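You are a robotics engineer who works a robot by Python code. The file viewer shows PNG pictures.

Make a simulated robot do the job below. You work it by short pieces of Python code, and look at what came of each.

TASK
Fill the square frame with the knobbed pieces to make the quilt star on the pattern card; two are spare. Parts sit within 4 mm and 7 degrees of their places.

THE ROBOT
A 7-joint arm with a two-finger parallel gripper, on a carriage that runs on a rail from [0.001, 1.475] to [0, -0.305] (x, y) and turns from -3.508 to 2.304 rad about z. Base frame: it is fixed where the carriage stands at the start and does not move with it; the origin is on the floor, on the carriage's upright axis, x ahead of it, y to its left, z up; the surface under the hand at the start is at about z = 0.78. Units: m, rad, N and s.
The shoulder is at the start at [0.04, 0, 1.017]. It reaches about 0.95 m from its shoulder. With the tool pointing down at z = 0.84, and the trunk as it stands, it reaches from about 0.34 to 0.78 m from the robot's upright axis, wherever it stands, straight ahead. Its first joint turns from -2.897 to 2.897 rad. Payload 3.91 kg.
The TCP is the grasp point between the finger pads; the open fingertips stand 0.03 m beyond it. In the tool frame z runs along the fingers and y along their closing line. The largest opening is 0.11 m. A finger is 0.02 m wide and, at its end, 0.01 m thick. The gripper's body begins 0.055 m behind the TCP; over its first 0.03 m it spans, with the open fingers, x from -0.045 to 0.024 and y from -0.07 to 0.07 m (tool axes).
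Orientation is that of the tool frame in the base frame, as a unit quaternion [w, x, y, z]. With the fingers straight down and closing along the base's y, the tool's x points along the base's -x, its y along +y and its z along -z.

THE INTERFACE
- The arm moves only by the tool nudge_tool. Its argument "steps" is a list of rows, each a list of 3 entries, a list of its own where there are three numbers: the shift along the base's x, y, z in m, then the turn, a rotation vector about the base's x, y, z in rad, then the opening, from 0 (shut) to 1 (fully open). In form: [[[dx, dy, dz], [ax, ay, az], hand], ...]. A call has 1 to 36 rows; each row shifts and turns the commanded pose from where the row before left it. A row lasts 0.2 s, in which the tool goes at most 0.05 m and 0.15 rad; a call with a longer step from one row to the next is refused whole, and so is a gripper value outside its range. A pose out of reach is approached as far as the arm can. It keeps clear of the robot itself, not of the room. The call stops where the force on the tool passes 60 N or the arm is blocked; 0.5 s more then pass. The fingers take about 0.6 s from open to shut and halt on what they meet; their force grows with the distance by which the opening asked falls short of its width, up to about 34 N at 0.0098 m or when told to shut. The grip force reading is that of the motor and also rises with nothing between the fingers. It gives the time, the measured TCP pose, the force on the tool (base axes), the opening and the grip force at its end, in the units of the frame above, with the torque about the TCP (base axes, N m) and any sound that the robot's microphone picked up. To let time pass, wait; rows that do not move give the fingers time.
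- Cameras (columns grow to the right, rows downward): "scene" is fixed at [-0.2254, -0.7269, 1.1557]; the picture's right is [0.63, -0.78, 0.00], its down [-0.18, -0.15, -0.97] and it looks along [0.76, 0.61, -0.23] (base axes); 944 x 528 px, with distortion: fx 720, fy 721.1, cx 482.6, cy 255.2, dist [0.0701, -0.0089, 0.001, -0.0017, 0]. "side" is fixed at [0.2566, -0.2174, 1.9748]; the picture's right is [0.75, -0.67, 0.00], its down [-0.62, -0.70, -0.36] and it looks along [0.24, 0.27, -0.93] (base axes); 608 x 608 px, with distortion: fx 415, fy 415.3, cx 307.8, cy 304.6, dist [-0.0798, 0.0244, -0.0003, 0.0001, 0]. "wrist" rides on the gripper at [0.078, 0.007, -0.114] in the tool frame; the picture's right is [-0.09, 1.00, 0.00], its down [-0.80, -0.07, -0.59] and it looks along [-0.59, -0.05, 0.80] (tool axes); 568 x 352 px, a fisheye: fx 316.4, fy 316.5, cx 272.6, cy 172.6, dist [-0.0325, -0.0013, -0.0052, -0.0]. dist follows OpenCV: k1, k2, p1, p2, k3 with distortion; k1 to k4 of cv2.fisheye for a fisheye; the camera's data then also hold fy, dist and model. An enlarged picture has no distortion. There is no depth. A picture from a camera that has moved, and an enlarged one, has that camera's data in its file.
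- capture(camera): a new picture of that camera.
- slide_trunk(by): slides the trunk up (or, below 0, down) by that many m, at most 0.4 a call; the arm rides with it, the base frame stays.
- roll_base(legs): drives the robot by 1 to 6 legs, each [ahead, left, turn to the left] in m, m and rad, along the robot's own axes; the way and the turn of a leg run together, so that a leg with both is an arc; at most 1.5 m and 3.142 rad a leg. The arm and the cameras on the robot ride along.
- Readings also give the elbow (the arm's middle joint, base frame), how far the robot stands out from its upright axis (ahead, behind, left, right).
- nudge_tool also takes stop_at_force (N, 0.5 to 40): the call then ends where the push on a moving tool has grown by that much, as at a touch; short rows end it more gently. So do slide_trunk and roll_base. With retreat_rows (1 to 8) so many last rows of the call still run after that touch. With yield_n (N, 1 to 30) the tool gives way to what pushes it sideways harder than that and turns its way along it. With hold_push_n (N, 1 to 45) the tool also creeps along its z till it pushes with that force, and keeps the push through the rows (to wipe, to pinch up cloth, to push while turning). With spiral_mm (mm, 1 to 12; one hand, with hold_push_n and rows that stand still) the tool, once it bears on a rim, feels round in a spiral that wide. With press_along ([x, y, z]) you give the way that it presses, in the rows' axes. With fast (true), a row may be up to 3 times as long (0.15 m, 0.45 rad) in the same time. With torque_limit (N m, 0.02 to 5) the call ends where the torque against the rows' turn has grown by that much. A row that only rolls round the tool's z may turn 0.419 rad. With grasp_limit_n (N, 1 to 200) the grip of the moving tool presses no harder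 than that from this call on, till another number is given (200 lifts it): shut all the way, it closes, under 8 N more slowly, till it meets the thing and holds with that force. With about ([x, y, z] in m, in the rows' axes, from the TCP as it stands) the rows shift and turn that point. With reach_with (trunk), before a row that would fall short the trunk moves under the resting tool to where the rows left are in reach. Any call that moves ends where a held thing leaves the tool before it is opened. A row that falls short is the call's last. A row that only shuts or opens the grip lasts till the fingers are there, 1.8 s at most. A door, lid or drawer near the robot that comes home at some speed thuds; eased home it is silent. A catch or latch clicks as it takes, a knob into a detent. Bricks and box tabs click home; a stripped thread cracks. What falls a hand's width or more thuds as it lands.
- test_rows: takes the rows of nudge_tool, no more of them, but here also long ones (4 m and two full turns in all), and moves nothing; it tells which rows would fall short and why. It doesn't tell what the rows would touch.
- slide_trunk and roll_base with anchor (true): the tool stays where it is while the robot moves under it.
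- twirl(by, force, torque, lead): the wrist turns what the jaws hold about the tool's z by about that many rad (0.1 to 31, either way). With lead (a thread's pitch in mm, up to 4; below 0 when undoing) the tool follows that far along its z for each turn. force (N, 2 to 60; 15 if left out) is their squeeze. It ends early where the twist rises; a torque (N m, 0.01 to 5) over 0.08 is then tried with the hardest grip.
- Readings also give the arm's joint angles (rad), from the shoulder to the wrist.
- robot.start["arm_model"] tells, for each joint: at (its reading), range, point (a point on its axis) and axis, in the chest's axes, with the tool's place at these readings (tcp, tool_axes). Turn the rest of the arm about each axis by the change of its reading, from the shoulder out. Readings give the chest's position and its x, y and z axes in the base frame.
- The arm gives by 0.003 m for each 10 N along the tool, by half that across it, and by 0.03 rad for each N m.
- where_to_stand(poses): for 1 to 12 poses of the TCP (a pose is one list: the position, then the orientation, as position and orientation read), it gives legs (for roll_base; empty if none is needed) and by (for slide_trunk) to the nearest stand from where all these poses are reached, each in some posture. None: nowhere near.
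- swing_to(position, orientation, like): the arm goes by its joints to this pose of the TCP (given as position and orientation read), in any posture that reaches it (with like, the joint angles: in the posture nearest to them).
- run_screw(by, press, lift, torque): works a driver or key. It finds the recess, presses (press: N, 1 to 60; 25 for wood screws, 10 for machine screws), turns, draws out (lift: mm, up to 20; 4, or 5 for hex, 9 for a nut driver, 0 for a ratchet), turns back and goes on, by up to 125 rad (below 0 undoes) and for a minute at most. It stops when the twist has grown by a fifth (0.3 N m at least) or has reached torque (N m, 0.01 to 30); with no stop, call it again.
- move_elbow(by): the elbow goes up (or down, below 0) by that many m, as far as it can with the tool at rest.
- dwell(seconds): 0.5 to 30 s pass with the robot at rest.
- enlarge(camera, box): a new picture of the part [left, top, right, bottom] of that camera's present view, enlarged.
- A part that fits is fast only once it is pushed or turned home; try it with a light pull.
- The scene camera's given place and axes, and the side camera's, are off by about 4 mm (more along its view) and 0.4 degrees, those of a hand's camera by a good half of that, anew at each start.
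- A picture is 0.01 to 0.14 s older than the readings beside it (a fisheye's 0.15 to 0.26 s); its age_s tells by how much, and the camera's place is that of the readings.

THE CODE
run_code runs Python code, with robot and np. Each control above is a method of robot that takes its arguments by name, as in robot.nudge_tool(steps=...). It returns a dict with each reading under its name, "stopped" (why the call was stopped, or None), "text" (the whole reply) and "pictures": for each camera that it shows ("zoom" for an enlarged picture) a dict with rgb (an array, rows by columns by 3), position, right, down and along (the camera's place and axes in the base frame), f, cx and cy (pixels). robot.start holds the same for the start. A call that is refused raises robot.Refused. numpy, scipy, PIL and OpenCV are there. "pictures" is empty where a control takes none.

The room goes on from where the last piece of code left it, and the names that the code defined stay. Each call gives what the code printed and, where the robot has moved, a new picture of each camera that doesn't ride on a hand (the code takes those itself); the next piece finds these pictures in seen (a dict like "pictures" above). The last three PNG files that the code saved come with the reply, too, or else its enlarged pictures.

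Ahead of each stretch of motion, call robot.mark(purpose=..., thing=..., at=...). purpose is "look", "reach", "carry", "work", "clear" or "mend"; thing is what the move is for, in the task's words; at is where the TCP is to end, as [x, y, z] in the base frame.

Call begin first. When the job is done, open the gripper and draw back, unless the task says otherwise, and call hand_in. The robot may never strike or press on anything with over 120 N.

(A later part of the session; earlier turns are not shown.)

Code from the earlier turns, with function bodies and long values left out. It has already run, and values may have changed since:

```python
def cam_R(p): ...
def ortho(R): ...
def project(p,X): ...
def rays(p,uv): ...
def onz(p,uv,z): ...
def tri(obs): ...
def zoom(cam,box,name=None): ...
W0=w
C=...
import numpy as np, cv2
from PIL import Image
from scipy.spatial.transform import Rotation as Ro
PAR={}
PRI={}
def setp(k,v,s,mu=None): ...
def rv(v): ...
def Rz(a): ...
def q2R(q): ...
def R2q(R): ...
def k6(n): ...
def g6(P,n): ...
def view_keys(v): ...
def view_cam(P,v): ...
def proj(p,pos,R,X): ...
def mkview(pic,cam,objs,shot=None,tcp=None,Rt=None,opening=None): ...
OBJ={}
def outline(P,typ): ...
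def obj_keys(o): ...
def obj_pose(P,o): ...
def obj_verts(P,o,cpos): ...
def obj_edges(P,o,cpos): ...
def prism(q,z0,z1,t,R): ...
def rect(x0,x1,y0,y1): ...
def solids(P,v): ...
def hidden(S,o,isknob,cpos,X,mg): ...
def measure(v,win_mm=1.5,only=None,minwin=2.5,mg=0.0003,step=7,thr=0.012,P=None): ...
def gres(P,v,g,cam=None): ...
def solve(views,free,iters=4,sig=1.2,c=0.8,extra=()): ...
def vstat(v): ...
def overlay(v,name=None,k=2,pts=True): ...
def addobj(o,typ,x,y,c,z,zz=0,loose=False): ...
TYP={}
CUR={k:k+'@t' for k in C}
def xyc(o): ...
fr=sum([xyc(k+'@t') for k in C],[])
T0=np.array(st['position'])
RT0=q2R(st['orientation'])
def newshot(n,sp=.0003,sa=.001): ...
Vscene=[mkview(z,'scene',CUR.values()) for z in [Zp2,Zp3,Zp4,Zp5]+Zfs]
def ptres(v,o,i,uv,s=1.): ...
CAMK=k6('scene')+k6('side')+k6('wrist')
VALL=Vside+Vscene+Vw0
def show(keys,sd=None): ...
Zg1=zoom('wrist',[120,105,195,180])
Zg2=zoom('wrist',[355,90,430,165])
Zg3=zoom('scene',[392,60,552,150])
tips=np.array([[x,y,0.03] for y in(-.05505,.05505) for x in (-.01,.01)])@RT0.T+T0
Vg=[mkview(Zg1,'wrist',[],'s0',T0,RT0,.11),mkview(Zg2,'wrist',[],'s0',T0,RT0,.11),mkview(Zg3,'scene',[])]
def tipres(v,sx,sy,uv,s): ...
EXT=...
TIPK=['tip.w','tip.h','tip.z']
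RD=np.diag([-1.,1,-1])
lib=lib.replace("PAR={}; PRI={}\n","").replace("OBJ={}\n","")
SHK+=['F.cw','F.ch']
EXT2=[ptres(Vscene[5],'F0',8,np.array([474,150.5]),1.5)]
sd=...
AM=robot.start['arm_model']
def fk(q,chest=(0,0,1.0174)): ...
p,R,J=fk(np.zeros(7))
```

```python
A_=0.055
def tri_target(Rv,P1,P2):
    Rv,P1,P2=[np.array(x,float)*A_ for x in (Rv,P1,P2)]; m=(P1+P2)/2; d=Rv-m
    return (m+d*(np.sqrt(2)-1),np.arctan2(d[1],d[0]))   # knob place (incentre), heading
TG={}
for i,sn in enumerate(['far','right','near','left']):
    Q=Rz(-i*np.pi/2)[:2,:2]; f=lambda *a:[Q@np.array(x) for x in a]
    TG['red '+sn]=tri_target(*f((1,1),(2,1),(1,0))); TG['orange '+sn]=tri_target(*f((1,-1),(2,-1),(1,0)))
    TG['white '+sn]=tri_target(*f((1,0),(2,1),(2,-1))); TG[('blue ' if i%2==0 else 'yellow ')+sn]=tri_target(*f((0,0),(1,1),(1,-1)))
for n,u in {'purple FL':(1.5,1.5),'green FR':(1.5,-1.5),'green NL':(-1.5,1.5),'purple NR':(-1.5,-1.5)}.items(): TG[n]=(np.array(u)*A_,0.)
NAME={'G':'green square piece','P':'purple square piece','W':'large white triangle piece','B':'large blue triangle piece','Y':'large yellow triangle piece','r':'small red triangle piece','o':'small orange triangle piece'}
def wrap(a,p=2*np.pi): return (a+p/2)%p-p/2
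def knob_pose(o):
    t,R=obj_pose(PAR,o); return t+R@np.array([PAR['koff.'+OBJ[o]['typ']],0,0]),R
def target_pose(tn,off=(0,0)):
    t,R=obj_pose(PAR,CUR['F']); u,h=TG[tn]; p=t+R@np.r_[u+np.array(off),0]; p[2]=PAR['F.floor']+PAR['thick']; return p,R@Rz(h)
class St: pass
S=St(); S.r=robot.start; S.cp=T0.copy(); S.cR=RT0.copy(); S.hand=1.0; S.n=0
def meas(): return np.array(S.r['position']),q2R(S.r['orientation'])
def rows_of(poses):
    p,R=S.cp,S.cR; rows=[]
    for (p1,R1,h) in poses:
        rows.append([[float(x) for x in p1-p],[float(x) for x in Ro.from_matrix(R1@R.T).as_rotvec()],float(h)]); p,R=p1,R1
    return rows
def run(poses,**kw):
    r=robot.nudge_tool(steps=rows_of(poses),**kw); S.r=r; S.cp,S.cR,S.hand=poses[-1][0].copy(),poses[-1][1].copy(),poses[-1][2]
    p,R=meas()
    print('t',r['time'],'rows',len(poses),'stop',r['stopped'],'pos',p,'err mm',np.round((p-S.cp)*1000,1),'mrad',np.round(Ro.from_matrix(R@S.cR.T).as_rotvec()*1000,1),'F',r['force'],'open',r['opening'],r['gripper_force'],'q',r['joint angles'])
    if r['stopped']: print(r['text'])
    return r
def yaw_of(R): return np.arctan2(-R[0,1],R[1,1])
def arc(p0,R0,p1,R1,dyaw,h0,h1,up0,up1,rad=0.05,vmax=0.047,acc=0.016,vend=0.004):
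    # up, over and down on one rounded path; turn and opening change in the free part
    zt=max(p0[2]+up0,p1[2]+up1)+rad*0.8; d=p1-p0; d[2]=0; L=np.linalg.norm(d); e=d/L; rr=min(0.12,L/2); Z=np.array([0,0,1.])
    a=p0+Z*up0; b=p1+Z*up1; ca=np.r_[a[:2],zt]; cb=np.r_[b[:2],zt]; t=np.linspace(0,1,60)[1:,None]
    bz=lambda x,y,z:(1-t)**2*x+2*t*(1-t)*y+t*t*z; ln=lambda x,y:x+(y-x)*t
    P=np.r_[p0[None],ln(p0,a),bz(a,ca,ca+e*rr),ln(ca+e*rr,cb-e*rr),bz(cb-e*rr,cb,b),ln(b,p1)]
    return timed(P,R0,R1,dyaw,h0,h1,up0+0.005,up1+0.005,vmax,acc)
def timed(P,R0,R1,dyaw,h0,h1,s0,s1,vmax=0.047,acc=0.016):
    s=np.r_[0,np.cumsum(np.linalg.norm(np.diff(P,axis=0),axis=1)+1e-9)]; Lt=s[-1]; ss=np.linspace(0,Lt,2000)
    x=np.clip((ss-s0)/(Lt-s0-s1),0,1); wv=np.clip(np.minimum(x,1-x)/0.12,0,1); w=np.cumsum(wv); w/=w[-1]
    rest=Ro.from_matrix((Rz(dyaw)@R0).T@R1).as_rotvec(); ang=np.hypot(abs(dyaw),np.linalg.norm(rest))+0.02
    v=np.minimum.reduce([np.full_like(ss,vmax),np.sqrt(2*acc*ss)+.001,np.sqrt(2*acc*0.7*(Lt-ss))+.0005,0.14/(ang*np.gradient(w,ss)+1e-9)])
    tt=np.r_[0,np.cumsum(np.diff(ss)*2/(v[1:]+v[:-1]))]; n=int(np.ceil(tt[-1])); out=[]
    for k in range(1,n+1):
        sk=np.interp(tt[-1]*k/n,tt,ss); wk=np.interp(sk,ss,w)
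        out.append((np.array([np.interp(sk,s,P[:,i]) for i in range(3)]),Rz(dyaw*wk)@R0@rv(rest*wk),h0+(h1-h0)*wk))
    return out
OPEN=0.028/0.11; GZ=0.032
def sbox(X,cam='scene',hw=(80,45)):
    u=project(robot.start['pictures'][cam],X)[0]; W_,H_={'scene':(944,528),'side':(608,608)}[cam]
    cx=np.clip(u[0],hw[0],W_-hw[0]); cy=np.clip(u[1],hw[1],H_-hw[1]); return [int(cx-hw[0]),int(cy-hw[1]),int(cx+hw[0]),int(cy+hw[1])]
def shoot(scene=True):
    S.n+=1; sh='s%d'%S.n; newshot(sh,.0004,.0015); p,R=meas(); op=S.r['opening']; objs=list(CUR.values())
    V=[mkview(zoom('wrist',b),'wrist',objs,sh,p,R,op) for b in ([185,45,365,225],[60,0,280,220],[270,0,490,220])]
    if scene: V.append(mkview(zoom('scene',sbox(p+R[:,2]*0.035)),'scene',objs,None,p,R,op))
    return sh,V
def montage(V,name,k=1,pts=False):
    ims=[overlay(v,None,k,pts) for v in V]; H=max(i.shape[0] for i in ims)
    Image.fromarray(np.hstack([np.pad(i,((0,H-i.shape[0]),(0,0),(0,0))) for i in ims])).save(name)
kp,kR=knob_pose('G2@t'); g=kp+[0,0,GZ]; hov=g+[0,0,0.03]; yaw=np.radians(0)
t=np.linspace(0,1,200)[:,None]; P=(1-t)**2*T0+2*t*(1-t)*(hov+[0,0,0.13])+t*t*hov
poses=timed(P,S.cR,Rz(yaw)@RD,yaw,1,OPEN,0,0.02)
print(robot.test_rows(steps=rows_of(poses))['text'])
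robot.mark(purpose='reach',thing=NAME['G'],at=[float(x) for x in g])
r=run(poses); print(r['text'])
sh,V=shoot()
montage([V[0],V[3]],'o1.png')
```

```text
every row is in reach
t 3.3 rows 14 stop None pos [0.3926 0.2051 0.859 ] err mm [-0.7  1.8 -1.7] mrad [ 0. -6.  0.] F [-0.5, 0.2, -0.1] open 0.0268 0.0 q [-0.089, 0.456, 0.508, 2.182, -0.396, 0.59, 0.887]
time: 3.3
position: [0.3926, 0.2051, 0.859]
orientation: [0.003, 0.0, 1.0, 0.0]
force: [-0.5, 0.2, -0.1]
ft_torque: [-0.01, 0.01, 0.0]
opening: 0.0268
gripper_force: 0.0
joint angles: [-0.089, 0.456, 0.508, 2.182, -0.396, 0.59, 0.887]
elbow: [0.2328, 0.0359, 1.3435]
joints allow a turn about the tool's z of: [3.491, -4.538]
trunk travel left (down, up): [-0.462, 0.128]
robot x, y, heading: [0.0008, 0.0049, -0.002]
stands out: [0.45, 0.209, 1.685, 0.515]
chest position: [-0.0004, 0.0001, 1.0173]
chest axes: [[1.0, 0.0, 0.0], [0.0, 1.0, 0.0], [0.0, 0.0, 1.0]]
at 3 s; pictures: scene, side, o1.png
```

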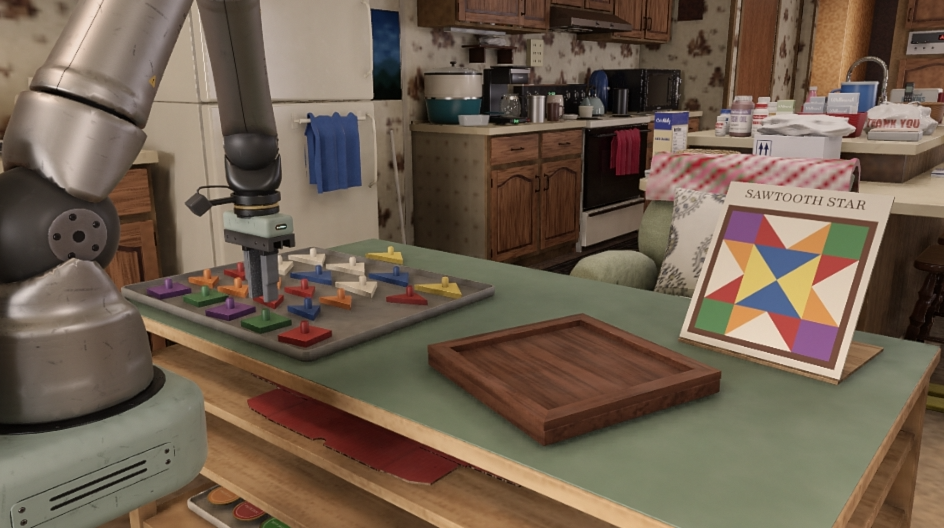

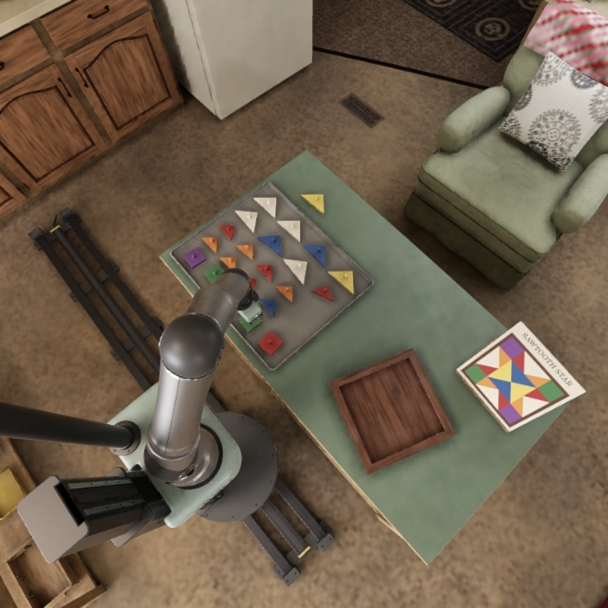

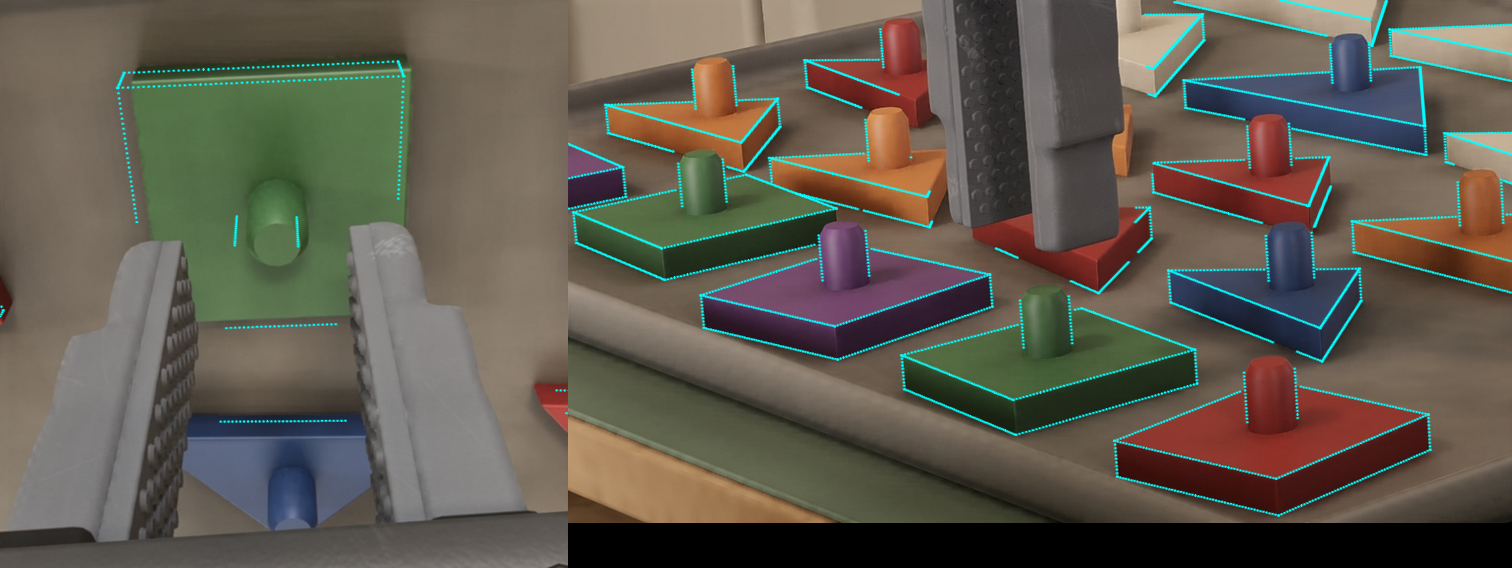

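```python
p,R=meas(); pc=V[0]['pic']
print('cam in tool now',R.T@(pc['position']-p),' start',RT0.T@(W0['position']-T0))
Rc0=ortho(cam_R(W0)); Rc1=ortho(cam_R(pc)); dR=Rc1.T@Rc0; print('cam rot',Ro.from_matrix(dR).as_rotvec())
print('tcp from cam',pc['position']-dR@(W0['position']-T0),'cmd',S.cp,'read',p)
pf,Rf,_=fk(S.r['joint angles'],S.r['chest position']); print('fk',pf,Ro.from_matrix(Rf@RD.T).as_rotvec())
pf,Rf,_=fk(robot.start['joint angles'],S.r['chest position']); print('fk0',pf,Ro.from_matrix(Rf@RD.T).as_rotvec())
newshot(sh,.002,.004)
for wmm in (4,2,1):
    for v in V: measure(v,wmm if v['cam']=='wrist' else 1)
    sd=solve(V,k6(sh),c=wmm*1.5)
print([vstat(v) for v in V]); show(k6(sh),sd)
c=robot.capture(camera='wrist'); print(c['text'], {k:v for k,v in c['pictures']['wrist'].items() if k!='rgb'})
montage(V[:3],'o1.png')
```

```text
cam in tool now [ 0.0771  0.0066 -0.1138]  start [ 0.0762  0.0077 -0.1136]
cam rot [ 0.0018 -0.0044  0.0004]
tcp from cam [0.3915 0.2042 0.859 ] cmd [0.3933 0.2033 0.8607] read [0.3926 0.2051 0.859 ]
fk [0.3911 0.2046 0.8595] [ 0.0004 -0.0015 -0.0002]
fk0 [ 0.4253 -0.1793  1.117 ] [-0.0006  0.001   0.001 ]
[(118, 0.91), (188, 0.29), (265, 0.49), (1266, 0.37)]
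{'s1.x': ((0.51), 0.15), 's1.y': ((-1.7), 0.08), 's1.z': ((2.49), 0.08), 's1.a': ((-3.51), 0.73), 's1.b': ((0.47), 2.19), 's1.c': ((-2.5), 0.55)}
taken {'position': array([0.3148, 0.2117, 0.9723]), 'right': array([0.0883, 0.9961, 0.0018]), 'down': array([ 0.7984, -0.0718,  0.5979]), 'along': array([ 0.5957, -0.0513, -0.8016]), 'f': 316.4, 'cx': 272.6, 'cy': 172.6, 'fy': 316.5, 'dist': array([-0.0325, -0.0013, -0.0052, -0.    ]), 'model': 'fisheye', 'age_s': 0.248}
at 3 s; pictures: o1.png
```

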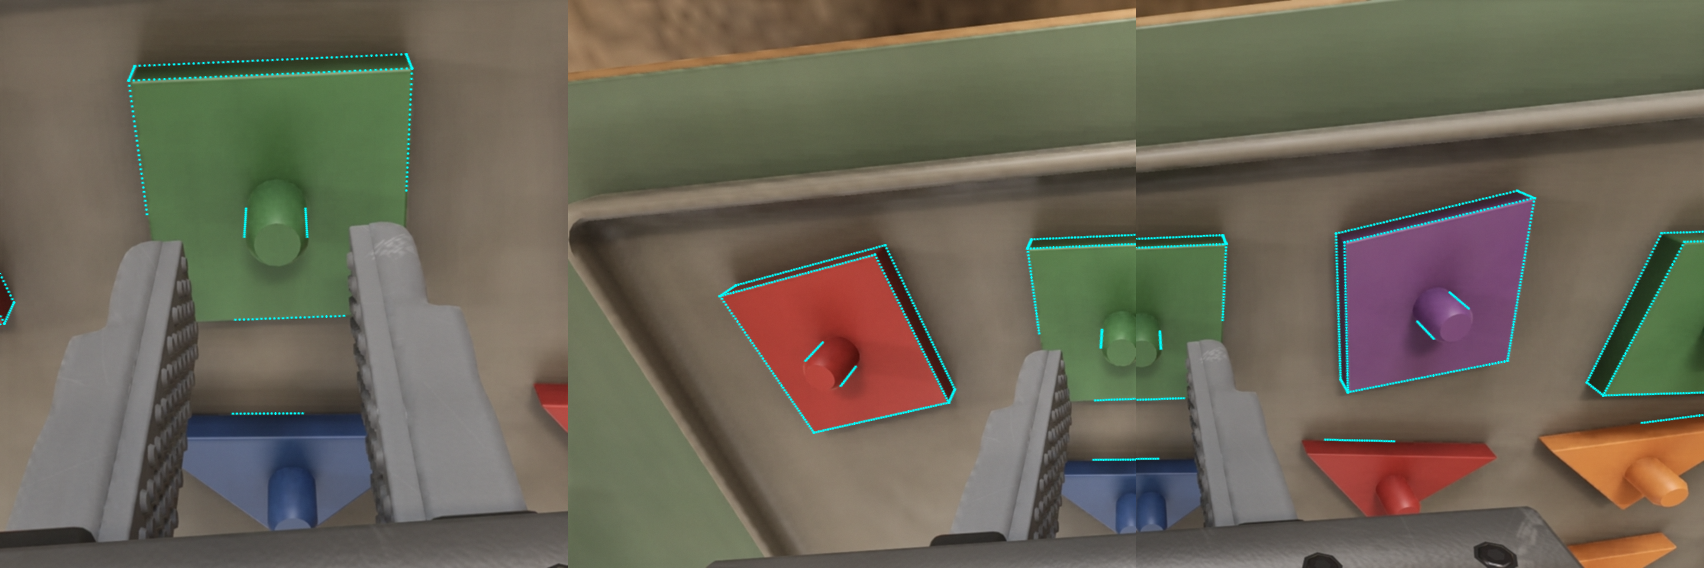

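```python
import time
t0=time.time()
sh2,V2=shoot(); newshot(sh2,.002,.004)
for wmm in (4,2,1):
    for v in V2: measure(v,wmm if v['cam']=='wrist' else 1)
    sd=solve(V2,k6(sh2),c=wmm*1.5)
print([vstat(v) for v in V2]); show(k6(sh2),sd); print(V2[0]['pic']['position'],V[0]['pic']['position'],time.time()-t0)
Image.fromarray(cv2.resize(V2[3]['pic']['rgb'][100:380,330:620],None,fx=4,fy=4,interpolation=cv2.INTER_CUBIC)).save('o1.png')
overlay(V2[0],'o2.png');
```

```text
[(118, 1.0), (188, 0.31), (265, 0.51), (1267, 0.36)]
{'s2.x': ((0.51), 0.15), 's2.y': ((-1.7), 0.08), 's2.z': ((2.49), 0.08), 's2.a': ((-3.52), 0.73), 's2.b': ((0.5), 2.19), 's2.c': ((-2.5), 0.55)}
[0.3148 0.2117 0.9723] [0.3148 0.2117 0.9723] 3.0136241912841797
at 3 s; pictures: o1.png, o2.png
```

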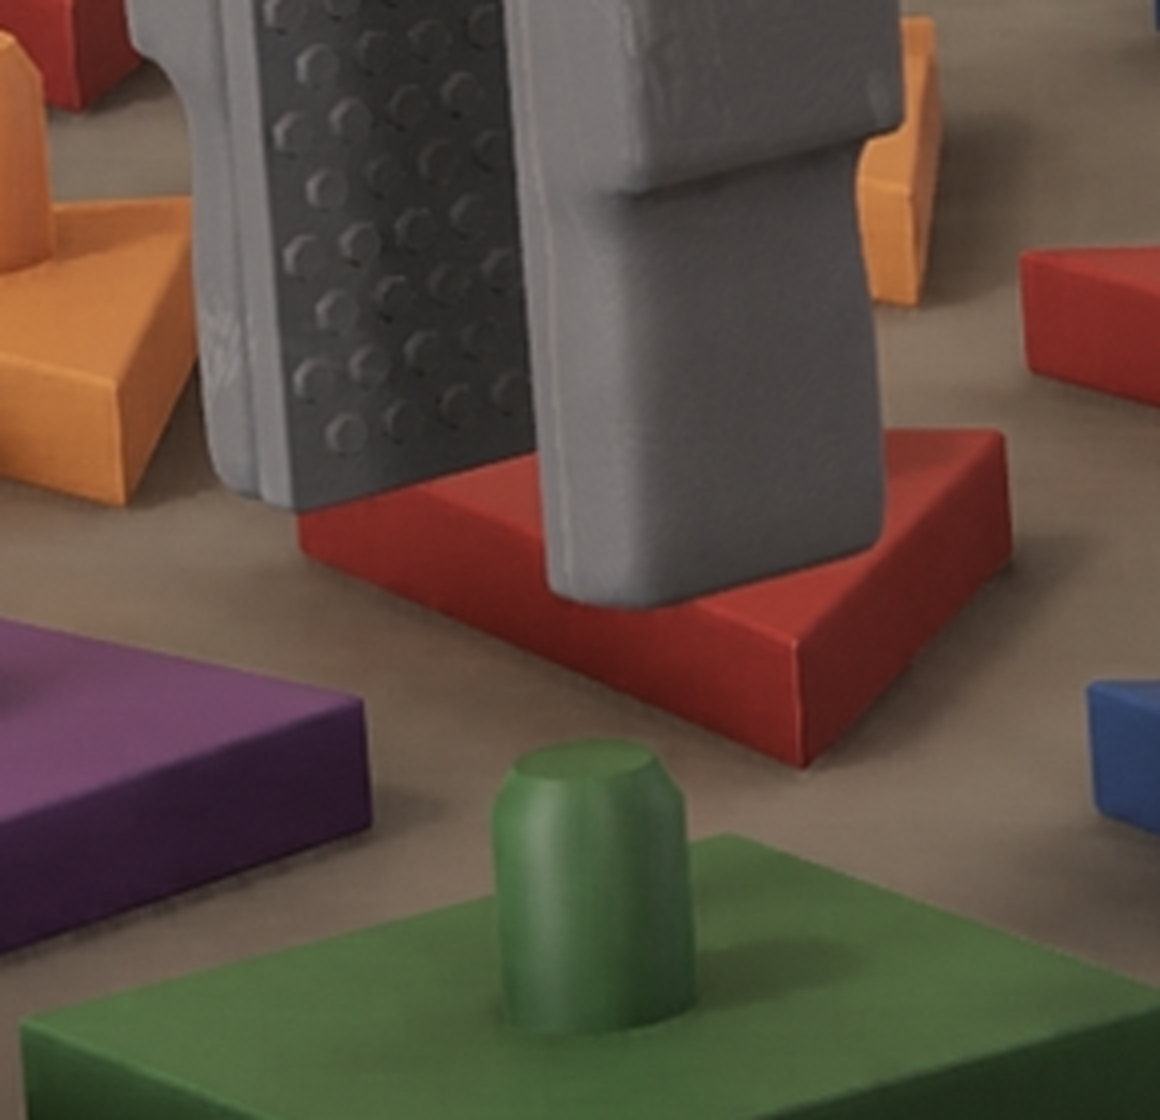

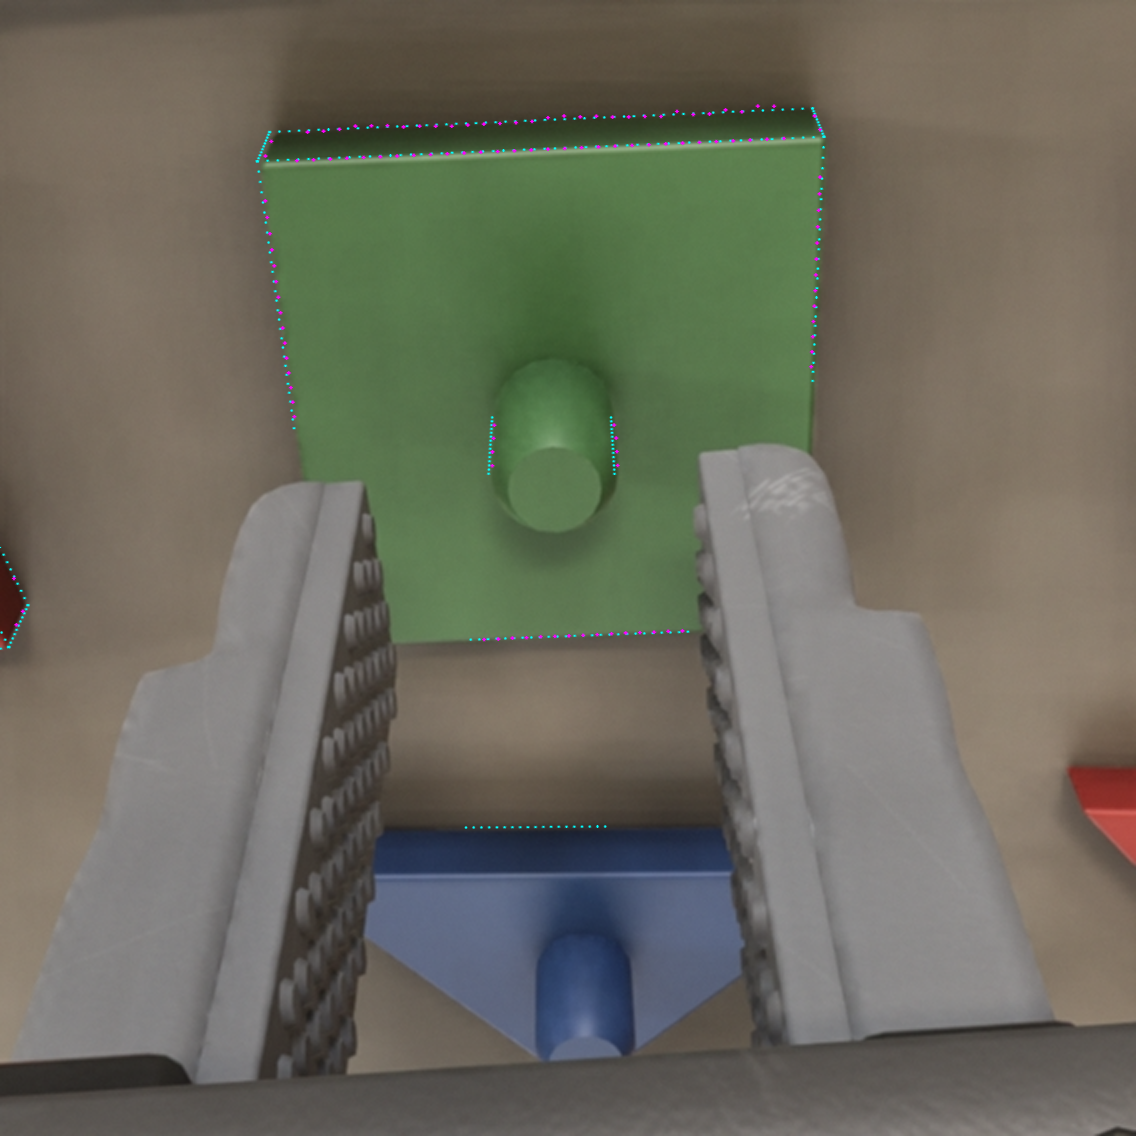

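```python
lib=lib.replace("rect(-0.046,0.03,-0.075,0.075)","rect(-0.046,0.017,-0.075,0.075)").replace("s*(h-0.002)","s*(h-0.001)").replace("rect(-0.012,0.012,*y),-0.06,0.032","rect(-0.011,0.011,*y),-0.06,0.030").replace("rect(-0.014,0.014,*y)","rect(-0.012,0.012,*y)")
exec(lib)
VALL+=V2[:3]
for wmm in (1,0.6):
    for v in V2[:3]: measure(v,wmm)
    sd=solve(VALL,fr+CAMK+xyc('F0')+SHK+TIPK+k6('s0')+k6('s2')+['F.floor'],iters=3,extra=EXT+EXT2)
print([vstat(v) for v in VALL]); show(SHK+['F.floor']+k6('s2')+TIPK,sd)
def tool_from(v):
    p0,R0=view_cam(PAR,Vg[0]); e=g6(PAR,'s0'); t0=T0+e[:3]; Rt0=rv(e[3:])@RT0
    p1,R1=view_cam(PAR,v); dR=R1.T@R0; return p1+dR@(t0-p0),dR@Rt0
tp,tR=tool_from(V2[0]); print('tool seen',tp,Ro.from_matrix(tR@RD.T).as_rotvec(),'cmd',S.cp)
h=0.0268/2+0.0008
tips=np.array([[PAR['tip.w'],s*h,PAR['tip.z']] for s in(1,-1)])@tR.T+tp
for v in (V2[3],V2[0]): print(proj(v['pic'],*view_cam(PAR,v),tips))
print('tile top',knob_pose('G2@t')[0])
```

```text
[(854, 0.27), (722, 0.31), (752, 0.24), (843, 0.25), (271, 0.39), (1190, 0.48), (693, 0.47), (928, 0.46), (1343, 0.43), (230, 0.25), (209, 0.2), (203, 0.17), (132, 0.32), (249, 0.27), (464, 0.31), (692, 0.29), (182, 0.49), (212, 0.28), (425, 0.43)]
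{'size.Q': ((53.99), 0.13), 'size.S': ((75.72), 0.2), 'size.L': ((108.11), 0.28), 'koff.S': ((3.14), 0.07), 'koff.L': ((4.51), 0.11), 'thick': ((9.45), 0.04), 'kr': ((6.17), 0.03), 'z.tray': ((788.74), 1.66), 'z.table': ((782.65), 1.66), 'F.in': ((221.51), 0.54), 'F.out': ((264.0), 0.62), 'F.top': ((812.45), 1.63), 'F.cw': ((0.64), 0.12), 'F.ch': ((1.19), 0.06), 'F.floor': ((801.76), 1.68), 's2.x': ((0.55), 0.63), 's2.y': ((-1.15), 0.91), 's2.z': ((1.92), 0.68), 's2.a': ((-2.02), 1.23), 's2.b': ((2.44), 1.75), 's2.c': ((-1.18), 1.12), 'tip.w': ((9.87), 0.09), 'tip.h': ((55.95), 0.17), 'tip.z': ((27.95), 1.52)}
tool seen [0.3921 0.2031 0.8609] [-0.0003 -0.0019 -0.0008] cmd [0.3933 0.2033 0.8607]
[[405.2164 226.2562]
 [469.1303 245.9876]]
[[347.7904 225.6666]
 [182.3842 239.5795]]
tile top [0.3931 0.204  0.7982]
at 3 s; pictures: none, as the robot has not moved
```

```python
def shoot(scene=True):
    S.n+=1; sh='s%d'%S.n; newshot(sh,.0012,.003); p,R=meas(); op=S.r['opening']; objs=list(CUR.values())
    V=[mkview(zoom('wrist',b),'wrist',objs,sh,p,R,op) for b in ([185,45,365,225],[60,0,280,220],[270,0,490,220])]
    if scene: V.append(mkview(zoom('scene',sbox(p+R[:,2]*0.035)),'scene',objs,None,p,R,op))
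    return sh,V
def line(p1,R1,h,fracs,lat=None):
    p0,R0=S.cp,S.cR; w=Ro.from_matrix(R1@R0.T).as_rotvec(); out=[]
    for i,f in enumerate(fracs):
        l=f if lat is None else lat[i]; out.append((p0+(p1-p0)*np.array([l,l,f]),rv(w*l)@R0,h))
    return out
def still(h,n=1): return [(S.cp.copy(),S.cR.copy(),h)]*n
def inst(k,kp,kR,loose=True,z=None):
    S.n+=1; o='%s@%d'%(k,S.n); c=np.arctan2(kR[1,0],kR[0,0]); t=kp-kR@np.array([PAR['koff.'+TYP[k]],0,0])
    addobj(o,TYP[k],t[0],t[1],c,z,t[2] if z is None else 0,loose); CUR[k]=o; return o
kp,kR=knob_pose('G2@t'); g=kp+[0,0,GZ]
tgt=S.cp+(g-tp)
robot.mark(purpose='reach',thing=NAME['G'],at=[float(x) for x in g])
poses=line(tgt,S.cR,OPEN,[.25,.65,.92,1],[.5,1,1,1]); poses+=[(tgt,S.cR,OPEN),(tgt,S.cR,0.0)]
r=run(poses,grasp_limit_n=20); print(r['text'])
o=inst('G2',kp,kR); sh,V=shoot()
for wmm in (3,1.5,0.7):
    for v in V: measure(v,wmm if v['cam']=='wrist' else min(wmm,1.5))
    sd=solve(V,k6(sh)+k6(o),c=max(.8,wmm))
print([vstat(v) for v in V]); show(k6(sh)+k6(o),sd)
tp,tR=tool_from(V[0]); k2,R2=knob_pose(o); print('tool seen-cmd',(tp-S.cp)*1000,Ro.from_matrix(tR@S.cR.T).as_rotvec()*1000,'piece moved',(k2-kp)*1000,np.degrees(Ro.from_matrix(R2@kR.T).as_rotvec()),'in tool',tR.T@(k2-tp)*1000)
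montage([V[0],V[3]],'o1.png')
```

```text
t 5.8 rows 6 stop None pos [0.3956 0.2048 0.8308] err mm [1.3 0.6 0.8] mrad [ 0. -6.  0.] F [0.6, -0.2, 0.4] open 0.0113 15.6 q [-0.138, 0.524, 0.45, 2.182, -0.452, 0.524, 0.93]
time: 5.8
position: [0.3956, 0.2048, 0.8308]
orientation: [0.003, 0.0, 1.0, 0.0]
force: [0.6, -0.2, 0.4]
mean force: [0.19, 0.03, -0.02]
ft_torque: [0.0, 0.02, -0.02]
opening: 0.0113
gripper_force: 15.6
joint angles: [-0.138, 0.524, 0.45, 2.182, -0.452, 0.524, 0.93]
elbow: [0.256, 0.0458, 1.3278]
joints allow a turn about the tool's z of: [3.491, -4.538]
trunk travel left (down, up): [-0.462, 0.128]
robot x, y, heading: [0.0008, 0.0049, -0.002]
stands out: [0.452, 0.209, 1.685, 0.515]
chest position: [-0.0004, 0.0001, 1.0173]
chest axes: [[1.0, 0.0, 0.0], [0.0, 1.0, 0.0], [0.0, 0.0, 1.0]]
[(109, 0.66), (222, 0.35), (350, 0.49), (999, 0.46)]
{'s4.x': ((0.14), 0.08), 's4.y': ((-1.94), 0.11), 's4.z': ((0.59), 0.05), 's4.a': ((-0.21), 0.86), 's4.b': ((0.71), 1.58), 's4.c': ((-1.4), 0.61), 'G2@3.x': ((393.17), 0.07), 'G2@3.y': ((204.12), 0.09), 'G2@3.z': ((798.1), 0.07), 'G2@3.a': ((6.02), 2.92), 'G2@3.b': ((-1.39), 3.0), 'G2@3.c': ((-42.46), 3.24)}
tool seen-cmd [0.5077 0.0437 0.572 ] [ 0.4011 -2.7017  0.9304] piece moved [ 0.0428  0.1592 -0.0822] [ 0.3446 -0.0803  0.2841] in tool [ 1.7673 -0.1032 32.4358]
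at 6 s; pictures: scene, side, o1.png
```

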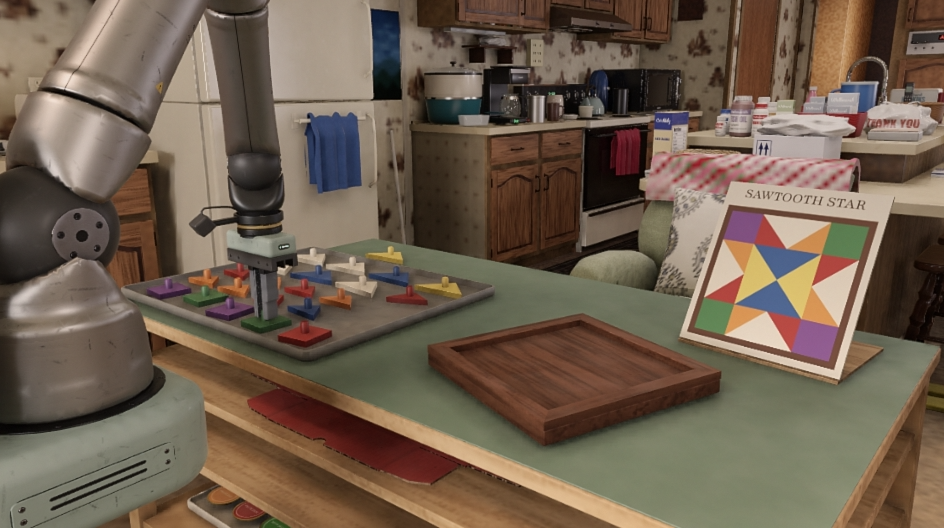

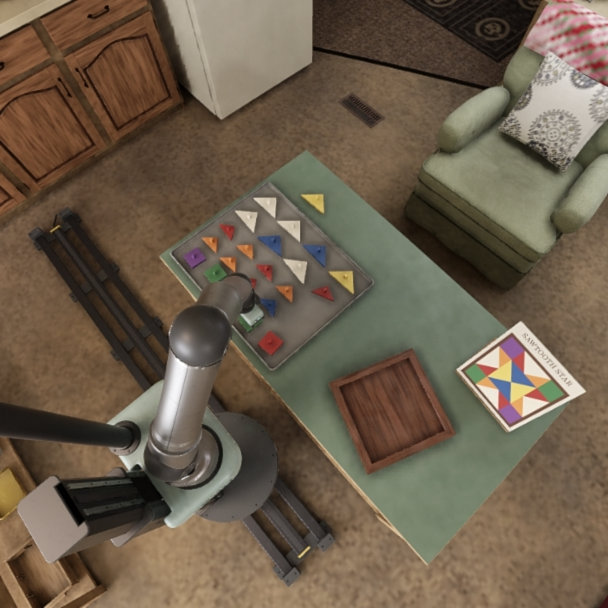

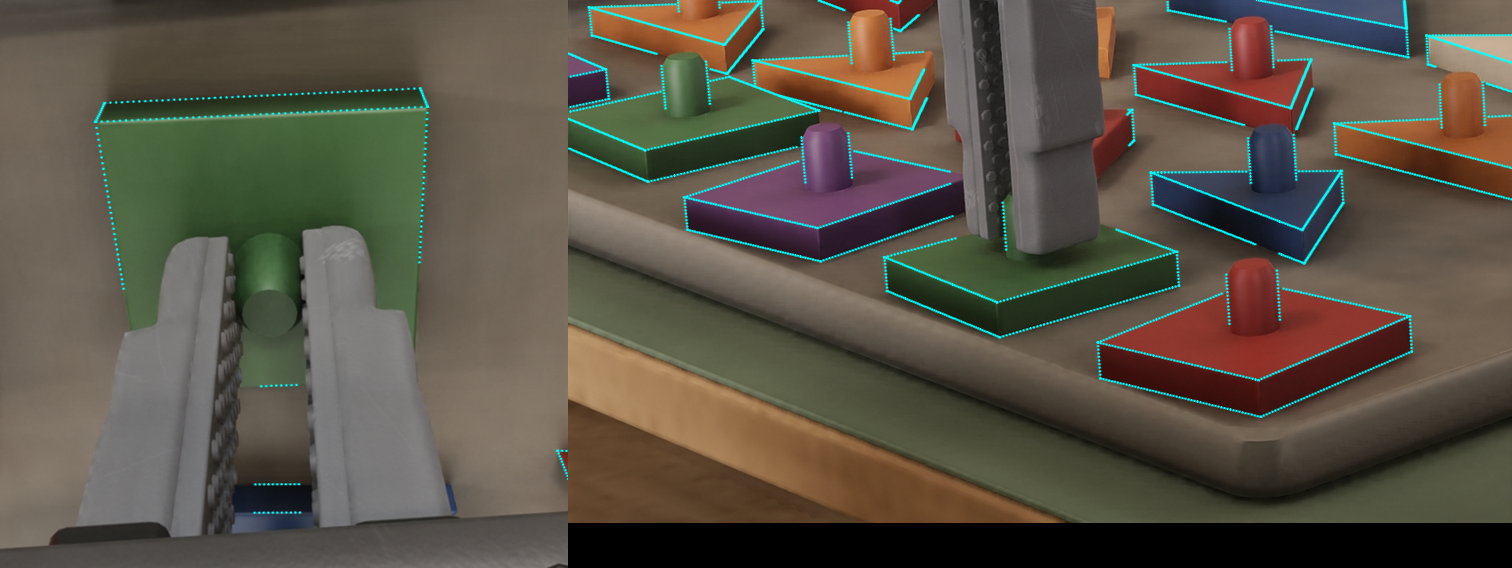

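```python
LOG=[]; PLACED={}
def fit_held(k,kp,kR,wins=(3,1.5,0.7),frame=False,pic=True,others=False):
    o=inst(k,kp,kR); sh,V=shoot()
    for wmm in wins:
        for v in V: measure(v,wmm if v['cam']=='wrist' else min(wmm,2))
        sd=solve(V,k6(sh)+k6(o),c=max(.8,wmm*1.3))
    tp,tR=tool_from(V[0]); k2,R2=knob_pose(o); S.V=V; S.sh=sh; S.tp,S.tR=tp,tR
    S.hold=(tR.T@(k2-tp),tR.T@R2); LOG.append((k,sh,o,V,S.cp.copy(),S.cR.copy(),S.r))
    print(' fit',[vstat(v) for v in V],'sd',np.round([sd[x]*1000 for x in k6(o)],2))
    print(' tool seen-cmd',np.round((tp-S.cp)*1000,2),np.round(Ro.from_matrix(tR@S.cR.T).as_rotvec()*1000,1),'piece-pred',np.round((k2-kp)*1000,2),np.round(np.degrees(Ro.from_matrix(R2@kR.T).as_rotvec()),2),'in tool',np.round(S.hold[0]*1000,2))
    if pic: montage([V[0],V[3]],'o1.png')
    return k2,R2
def held_pred(): return S.cp+S.cR@S.hold[0],S.cR@S.hold[1]
def head(R): return np.arctan2(R[1,0],R[0,0])
def place_err(k,tn):
    kp,kR=knob_pose(CUR[k]); p,R=target_pose(tn); RF=obj_pose(PAR,CUR['F'])[1]
    return RF.T@(kp-p),wrap(head(kR)-head(R),np.pi/2 if TYP[k]=='Q' else 2*np.pi),np.degrees(np.arccos(min(1,kR[2,2])))
def poly(o):
    t,R=obj_pose(PAR,o); return (np.c_[outline(PAR,OBJ[o]['typ']),np.zeros(4 if OBJ[o]['typ']=='Q' else 3)]@R.T+t)[:,:2]
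def sep(A,B):
    best=-9
    for X,Y in((A,B),(B,A)):
        d=np.roll(X,-1,0)-X; N=np.c_[d[:,1],-d[:,0]]; N/=np.linalg.norm(N,axis=1,keepdims=True)
        best=max(best,((Y@N.T).min(0)-(X*N).sum(1)).max())
    return best
def gaps(k,A=None):
    A=poly(CUR[k]) if A is None else A; t,R=obj_pose(PAR,CUR['F']); U=(A-t[:2])@R[:2,:2]; h=PAR['F.in']/2
    G={'far':h-U[:,0].max(),'near':h+U[:,0].min(),'left':h-U[:,1].max(),'right':h+U[:,1].min()}
    for j in PLACED:
        if j!=k: G[j]=sep(A,poly(CUR[j]))
    return {a:round(float(b)*1000,2) for a,b in G.items() if b<0.005}
def report(k,tn):
    e,a,tl=place_err(k,tn); print(' %s at %s: off (far,left,up) mm'%(k,tn),np.round(e*1000,2),'deg',round(np.degrees(a),2),'tilt',round(tl,2),'gaps',gaps(k))
HOV=0.017
def carry(k,tn,off,dyaw=None):
    kp,kR=held_pred(); p,R=target_pose(tn,off); p=p+[0,0,HOV]
    d=wrap(head(R)-head(kR),np.pi/2 if TYP[k]=='Q' else 2*np.pi)
    if dyaw is not None: d=dyaw+wrap(d-dyaw,np.pi/2 if TYP[k]=='Q' else 2*np.pi)
    R1=Rz(d)@S.cR; p1=p-R1@S.hold[0]
    poses=arc(S.cp,S.cR,p1,R1,d,0,0,0.032,0.02,rad=0.04); poses+=[poses[-1]]
    tx=robot.test_rows(steps=rows_of(poses))['text']
    assert tx.startswith('every row'),tx
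    robot.mark(purpose='carry',thing=NAME[k[0]],at=[float(x) for x in target_pose(tn)[0]-R1@S.hold[0]])
    r=run(poses); assert not r['stopped']
    fit_held(k,*held_pred()); report(k,tn)
S.hold=(tR.T@(k2-tp),tR.T@R2); LOG.append(('G2',sh,o,V,S.cp.copy(),S.cR.copy(),S.r))
carry('G2','green FR',(-.002,.002))
montage(S.V[1:3],'o2.png')
```

```text
t 9.8 rows 19 stop None pos [ 0.5659 -0.3649  0.8593] err mm [-2.1  0.1 -1.3] mrad [-1.7  2.3  2.1] F [-0.7, 0.0, 0.2] open 0.0112 20.3 q [0.784, 0.908, 0.311, 1.262, -0.29, 1.014, -0.133]
 fit [(90, 0.26), (86, 0.25), (55, 0.59), (337, 0.31)] sd [0.17 0.08 0.07 2.41 3.46 3.44]
 tool seen-cmd [-5.82 -0.86 -0.06] [-1.1 -0.7  1.6] piece-pred [-2.74 -2.13 -0.43] [-0.31  0.45 -0.26] in tool [-1.52 -0.38 32.81]
 G2 at green FR: off (far,left,up) mm [-3.86 -0.93 16.57] deg -0.26 tilt 0.43 gaps {'far': 5.0, 'right': 0.2}
at 10 s; pictures: scene, side, o1.png, o2.png
```

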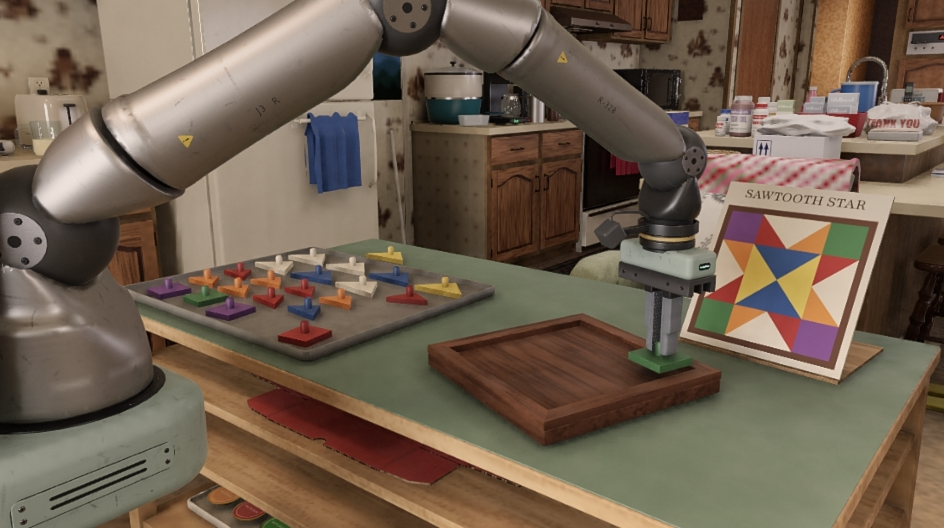

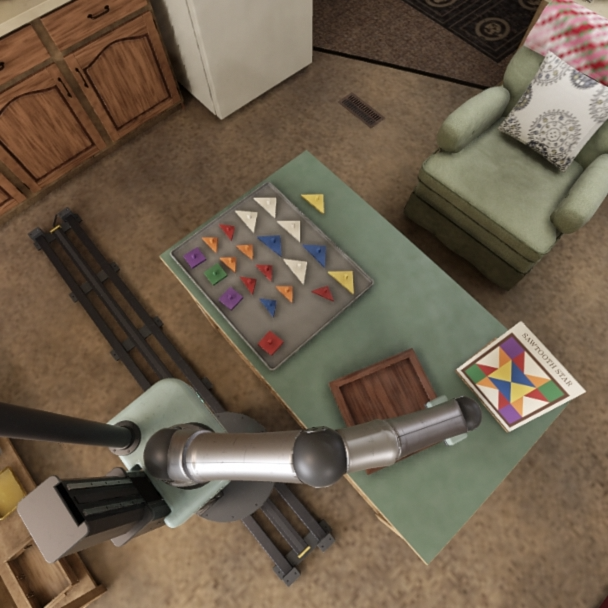

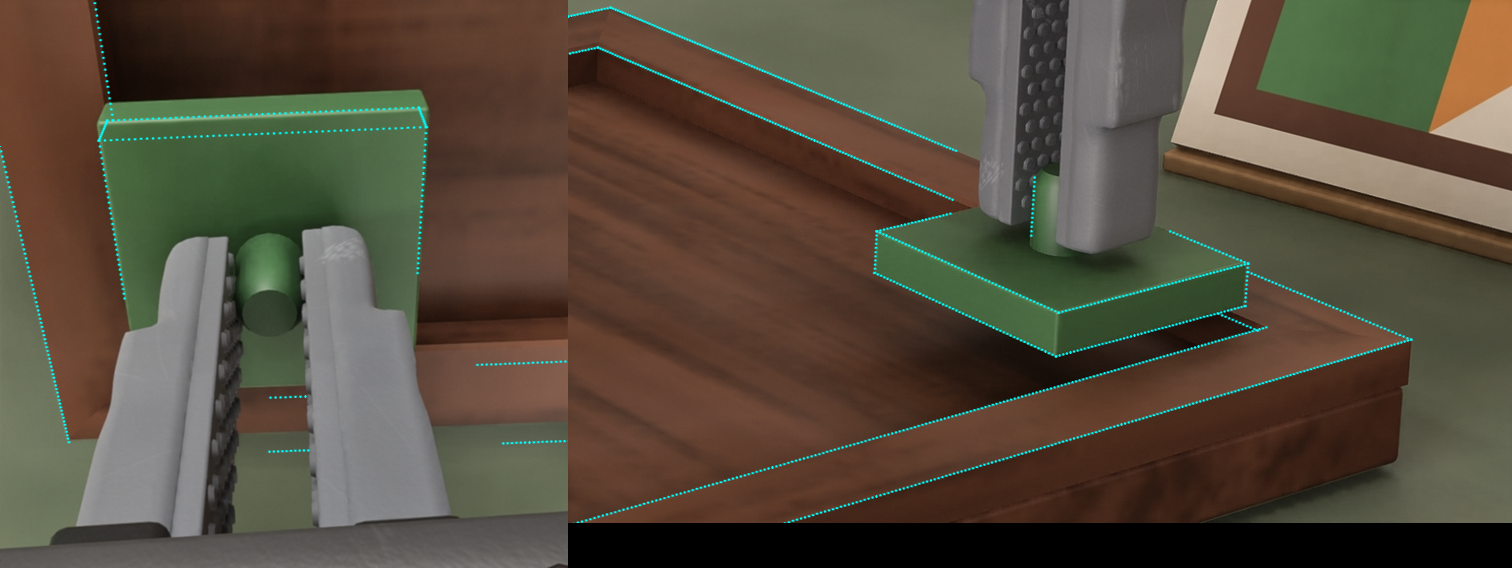

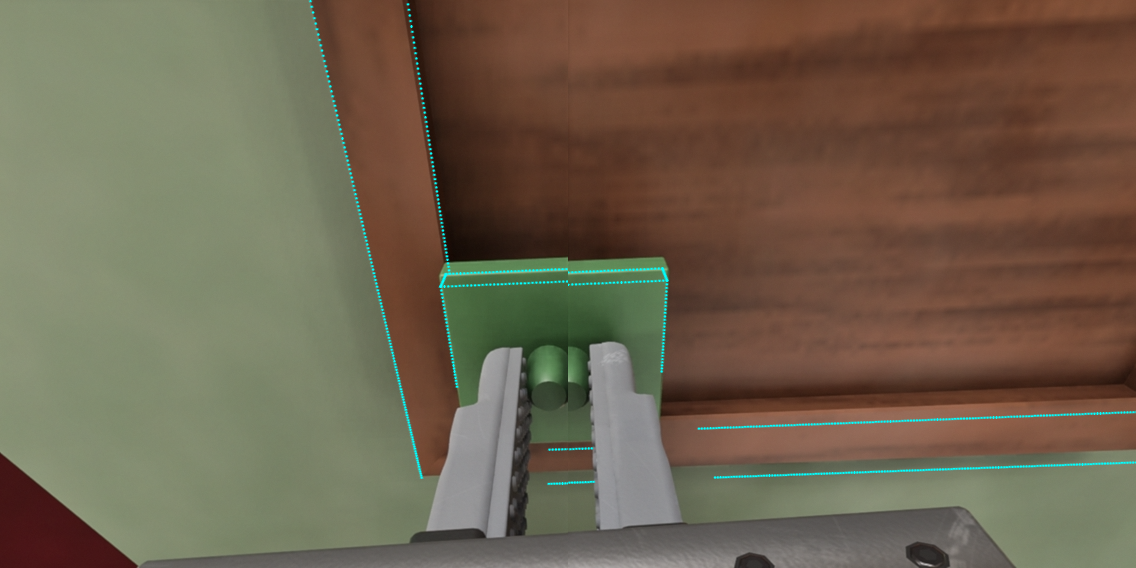

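```python
def set_pose(o,kp,kR):
    t=kp-kR@np.array([PAR['koff.'+OBJ[o]['typ']],0,0]); c=head(kR); w=Ro.from_matrix(kR@Rz(-c)).as_rotvec()
    for k,x in zip(k6(o),[*t,w[0],w[1],c]): PAR[k]=float(x); PRI[k]=(float(x),PRI[k][1])
def fit_views(k,o,sh,V,hold,wins=(4,2.5,1.2,0.7),pic=True,tie=(.0003,.008,.02)):
    for x in k6(sh): PAR[x]=0.
    tp,tR=tool_from(V[0]); set_pose(o,tp+tR@hold[0],tR@hold[1])
    def fn(P):
        tp,tR=tool_from(V[0]); k2,R2=knob_pose(o)
        return np.r_[(tR.T@(k2-tp)-hold[0])/tie[0],Ro.from_matrix(hold[1].T@tR.T@R2).as_rotvec()/np.array([tie[1],tie[1],tie[2]])]
    for wmm in wins:
        for v in V:
            if v['cam']=='wrist': measure(v,wmm); measure(v,min(wmm,1.2),only=[o])
            else: measure(v,wmm,only=[o])
        sd=solve(V,k6(sh)+k6(o),c=max(.8,wmm*1.5),extra=[(k6(sh)+k6(o),fn)])
    for v in V[3:]: measure(v,0.7)
    tp,tR=tool_from(V[0]); k2,R2=knob_pose(o); S.V=V; S.sh=sh; S.tp,S.tR=tp,tR
    S.hold=(tR.T@(k2-tp),tR.T@R2)
    print(' fit',[vstat(v) for v in V],'sd',np.round([sd[x]*1000 for x in k6(o)],2))
    print(' tool seen-cmd',np.round((tp-S.cp)*1000,2),np.round(Ro.from_matrix(tR@S.cR.T).as_rotvec()*1000,1),'shot',np.round(g6(PAR,sh)*1000,1),'in tool',np.round(S.hold[0]*1000,2),'slip',np.round((S.hold[0]-hold[0])*1000,2),np.round(np.degrees(Ro.from_matrix(hold[1].T@S.hold[1]).as_rotvec()),2))
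    if pic: montage([V[0],V[3]],'o1.png')
def fit_held(k,**kw):
    hold=S.hold; o=inst(k,*held_pred()); sh,V=shoot(); LOG.append((k,sh,o,V,S.cp.copy(),S.cR.copy(),S.r)); fit_views(k,o,sh,V,hold,**kw)
_,sh,o,V,*_=LOG[0]; tp,tR=tool_from(V[0]); k2,R2=knob_pose(o); hold0=(tR.T@(k2-tp),tR.T@R2)
_,sh,o,V,*_=LOG[1]; fit_views('G2',o,sh,V,hold0); report('G2','green FR')
def global_fit(n=1,last=None):
    LG=LOG if last is None else LOG[-last:]
    VV=VALL+[v for L in LG for v in L[3]]+XV
    keys=fr+CAMK+xyc('F0')+SHK+TIPK+k6('s0')+k6('s2')+['F.floor']+[x for L in LG for x in k6(L[1])+k6(L[2])]+XK
    for i in range(n):
        if i: 
            for v in VV: measure(v,0.6)
        sd=solve(VV,keys,iters=3,extra=EXT+EXT2)
    print([vstat(v)[1] for v in VV]); show(SHK+['F.floor']+xyc('F0')+TIPK,sd)
    for L in LG:
        tp,tR=tool_from(L[3][0]); k2,R2=knob_pose(L[2]); print(L[2],'seen-cmd',np.round((tp-L[4])*1000,2),np.round(Ro.from_matrix(tR@L[5].T).as_rotvec()*1000,1),'seen-read',np.round((tp-L[6]['position'])*1000,1),'shot',np.round(g6(PAR,L[1])*1000,1),'in tool',np.round(tR.T@(k2-tp)*1000,2))
    S.hold=(tR.T@(k2-tp),tR.T@R2)
XV=[];XK=[]
for s in ('s0','s2'):
    for x in k6(s)[:3]: PRI[x]=(0,.001)
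    for x in k6(s)[3:]: PRI[x]=(0,.003)
global_fit(2); report('G2','green FR'); montage([V[0],V[3]],'o1.png'); montage(V[1:3],'o2.png')
```

```text
fit [(128, 0.41), (104, 0.26), (127, 0.23), (250, 0.22)] sd [0.18 0.08 0.07 2.4  3.77 3.26]
 tool seen-cmd [-0.47 -2.93 -0.29] [-0.6 -2.2  1.4] shot [ 1.8 -3.3  1.4  1.1 -1.7  0.1] in tool [ 1.57 -0.26 32.54] slip [-0.19 -0.15  0.1 ] [-0.1  -0.12 -0.44]
 G2 at green FR: off (far,left,up) mm [-1.18 -1.06 16.61] deg -0.36 tilt 0.28 gaps {'far': 2.27, 'right': 0.03}
[0.27, 0.32, 0.24, 0.25, 0.39, 0.49, 0.49, 0.48, 0.43, 0.25, 0.17, 0.17, 0.3, 0.26, 0.33, 0.28, 0.49, 0.23, 0.43, 0.63, 0.35, 0.44, 0.45, 0.25, 0.2, 0.15, 0.19]
{'size.Q': ((53.96), 0.1), 'size.S': ((75.69), 0.16), 'size.L': ((108.07), 0.22), 'koff.S': ((3.13), 0.06), 'koff.L': ((4.5), 0.11), 'thick': ((9.45), 0.03), 'kr': ((6.16), 0.03), 'z.tray': ((788.27), 1.26), 'z.table': ((782.18), 1.27), 'F.in': ((221.32), 0.39), 'F.out': ((263.84), 0.44), 'F.top': ((811.97), 1.26), 'F.cw': ((0.67), 0.1), 'F.ch': ((1.17), 0.06), 'F.floor': ((801.31), 1.31), 'F0.x': ((517.28), 0.64), 'F0.y': ((-260.45), 0.67), 'F0.c': ((-344.58), 1.36), 'tip.w': ((9.86), 0.08), 'tip.h': ((55.9), 0.14), 'tip.z': ((27.55), 1.29)}
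G2@3 seen-cmd [ 0.2   0.98 -0.2 ] [ 0.7 -3.1  0.8] seen-read [-1.1  0.3 -1. ] shot [-0.2 -1.  -0.2  0.1  0.3 -1.5] in tool [ 1.72 -0.12 32.12]
G2@5 seen-cmd [-0.8  -1.73 -1.13] [-0.6 -1.4  1.1] seen-read [ 1.3 -1.8  0.2] shot [ 1.5 -2.   0.5  1.1 -1.  -0.2] in tool [ 1.6  -0.26 32.17]
 G2 at green FR: off (far,left,up) mm [-1.19 -0.98 16.58] deg -0.34 tilt 0.36 gaps {'far': 2.21, 'right': 0.04}
at 10 s; pictures: o1.png, o2.png
```

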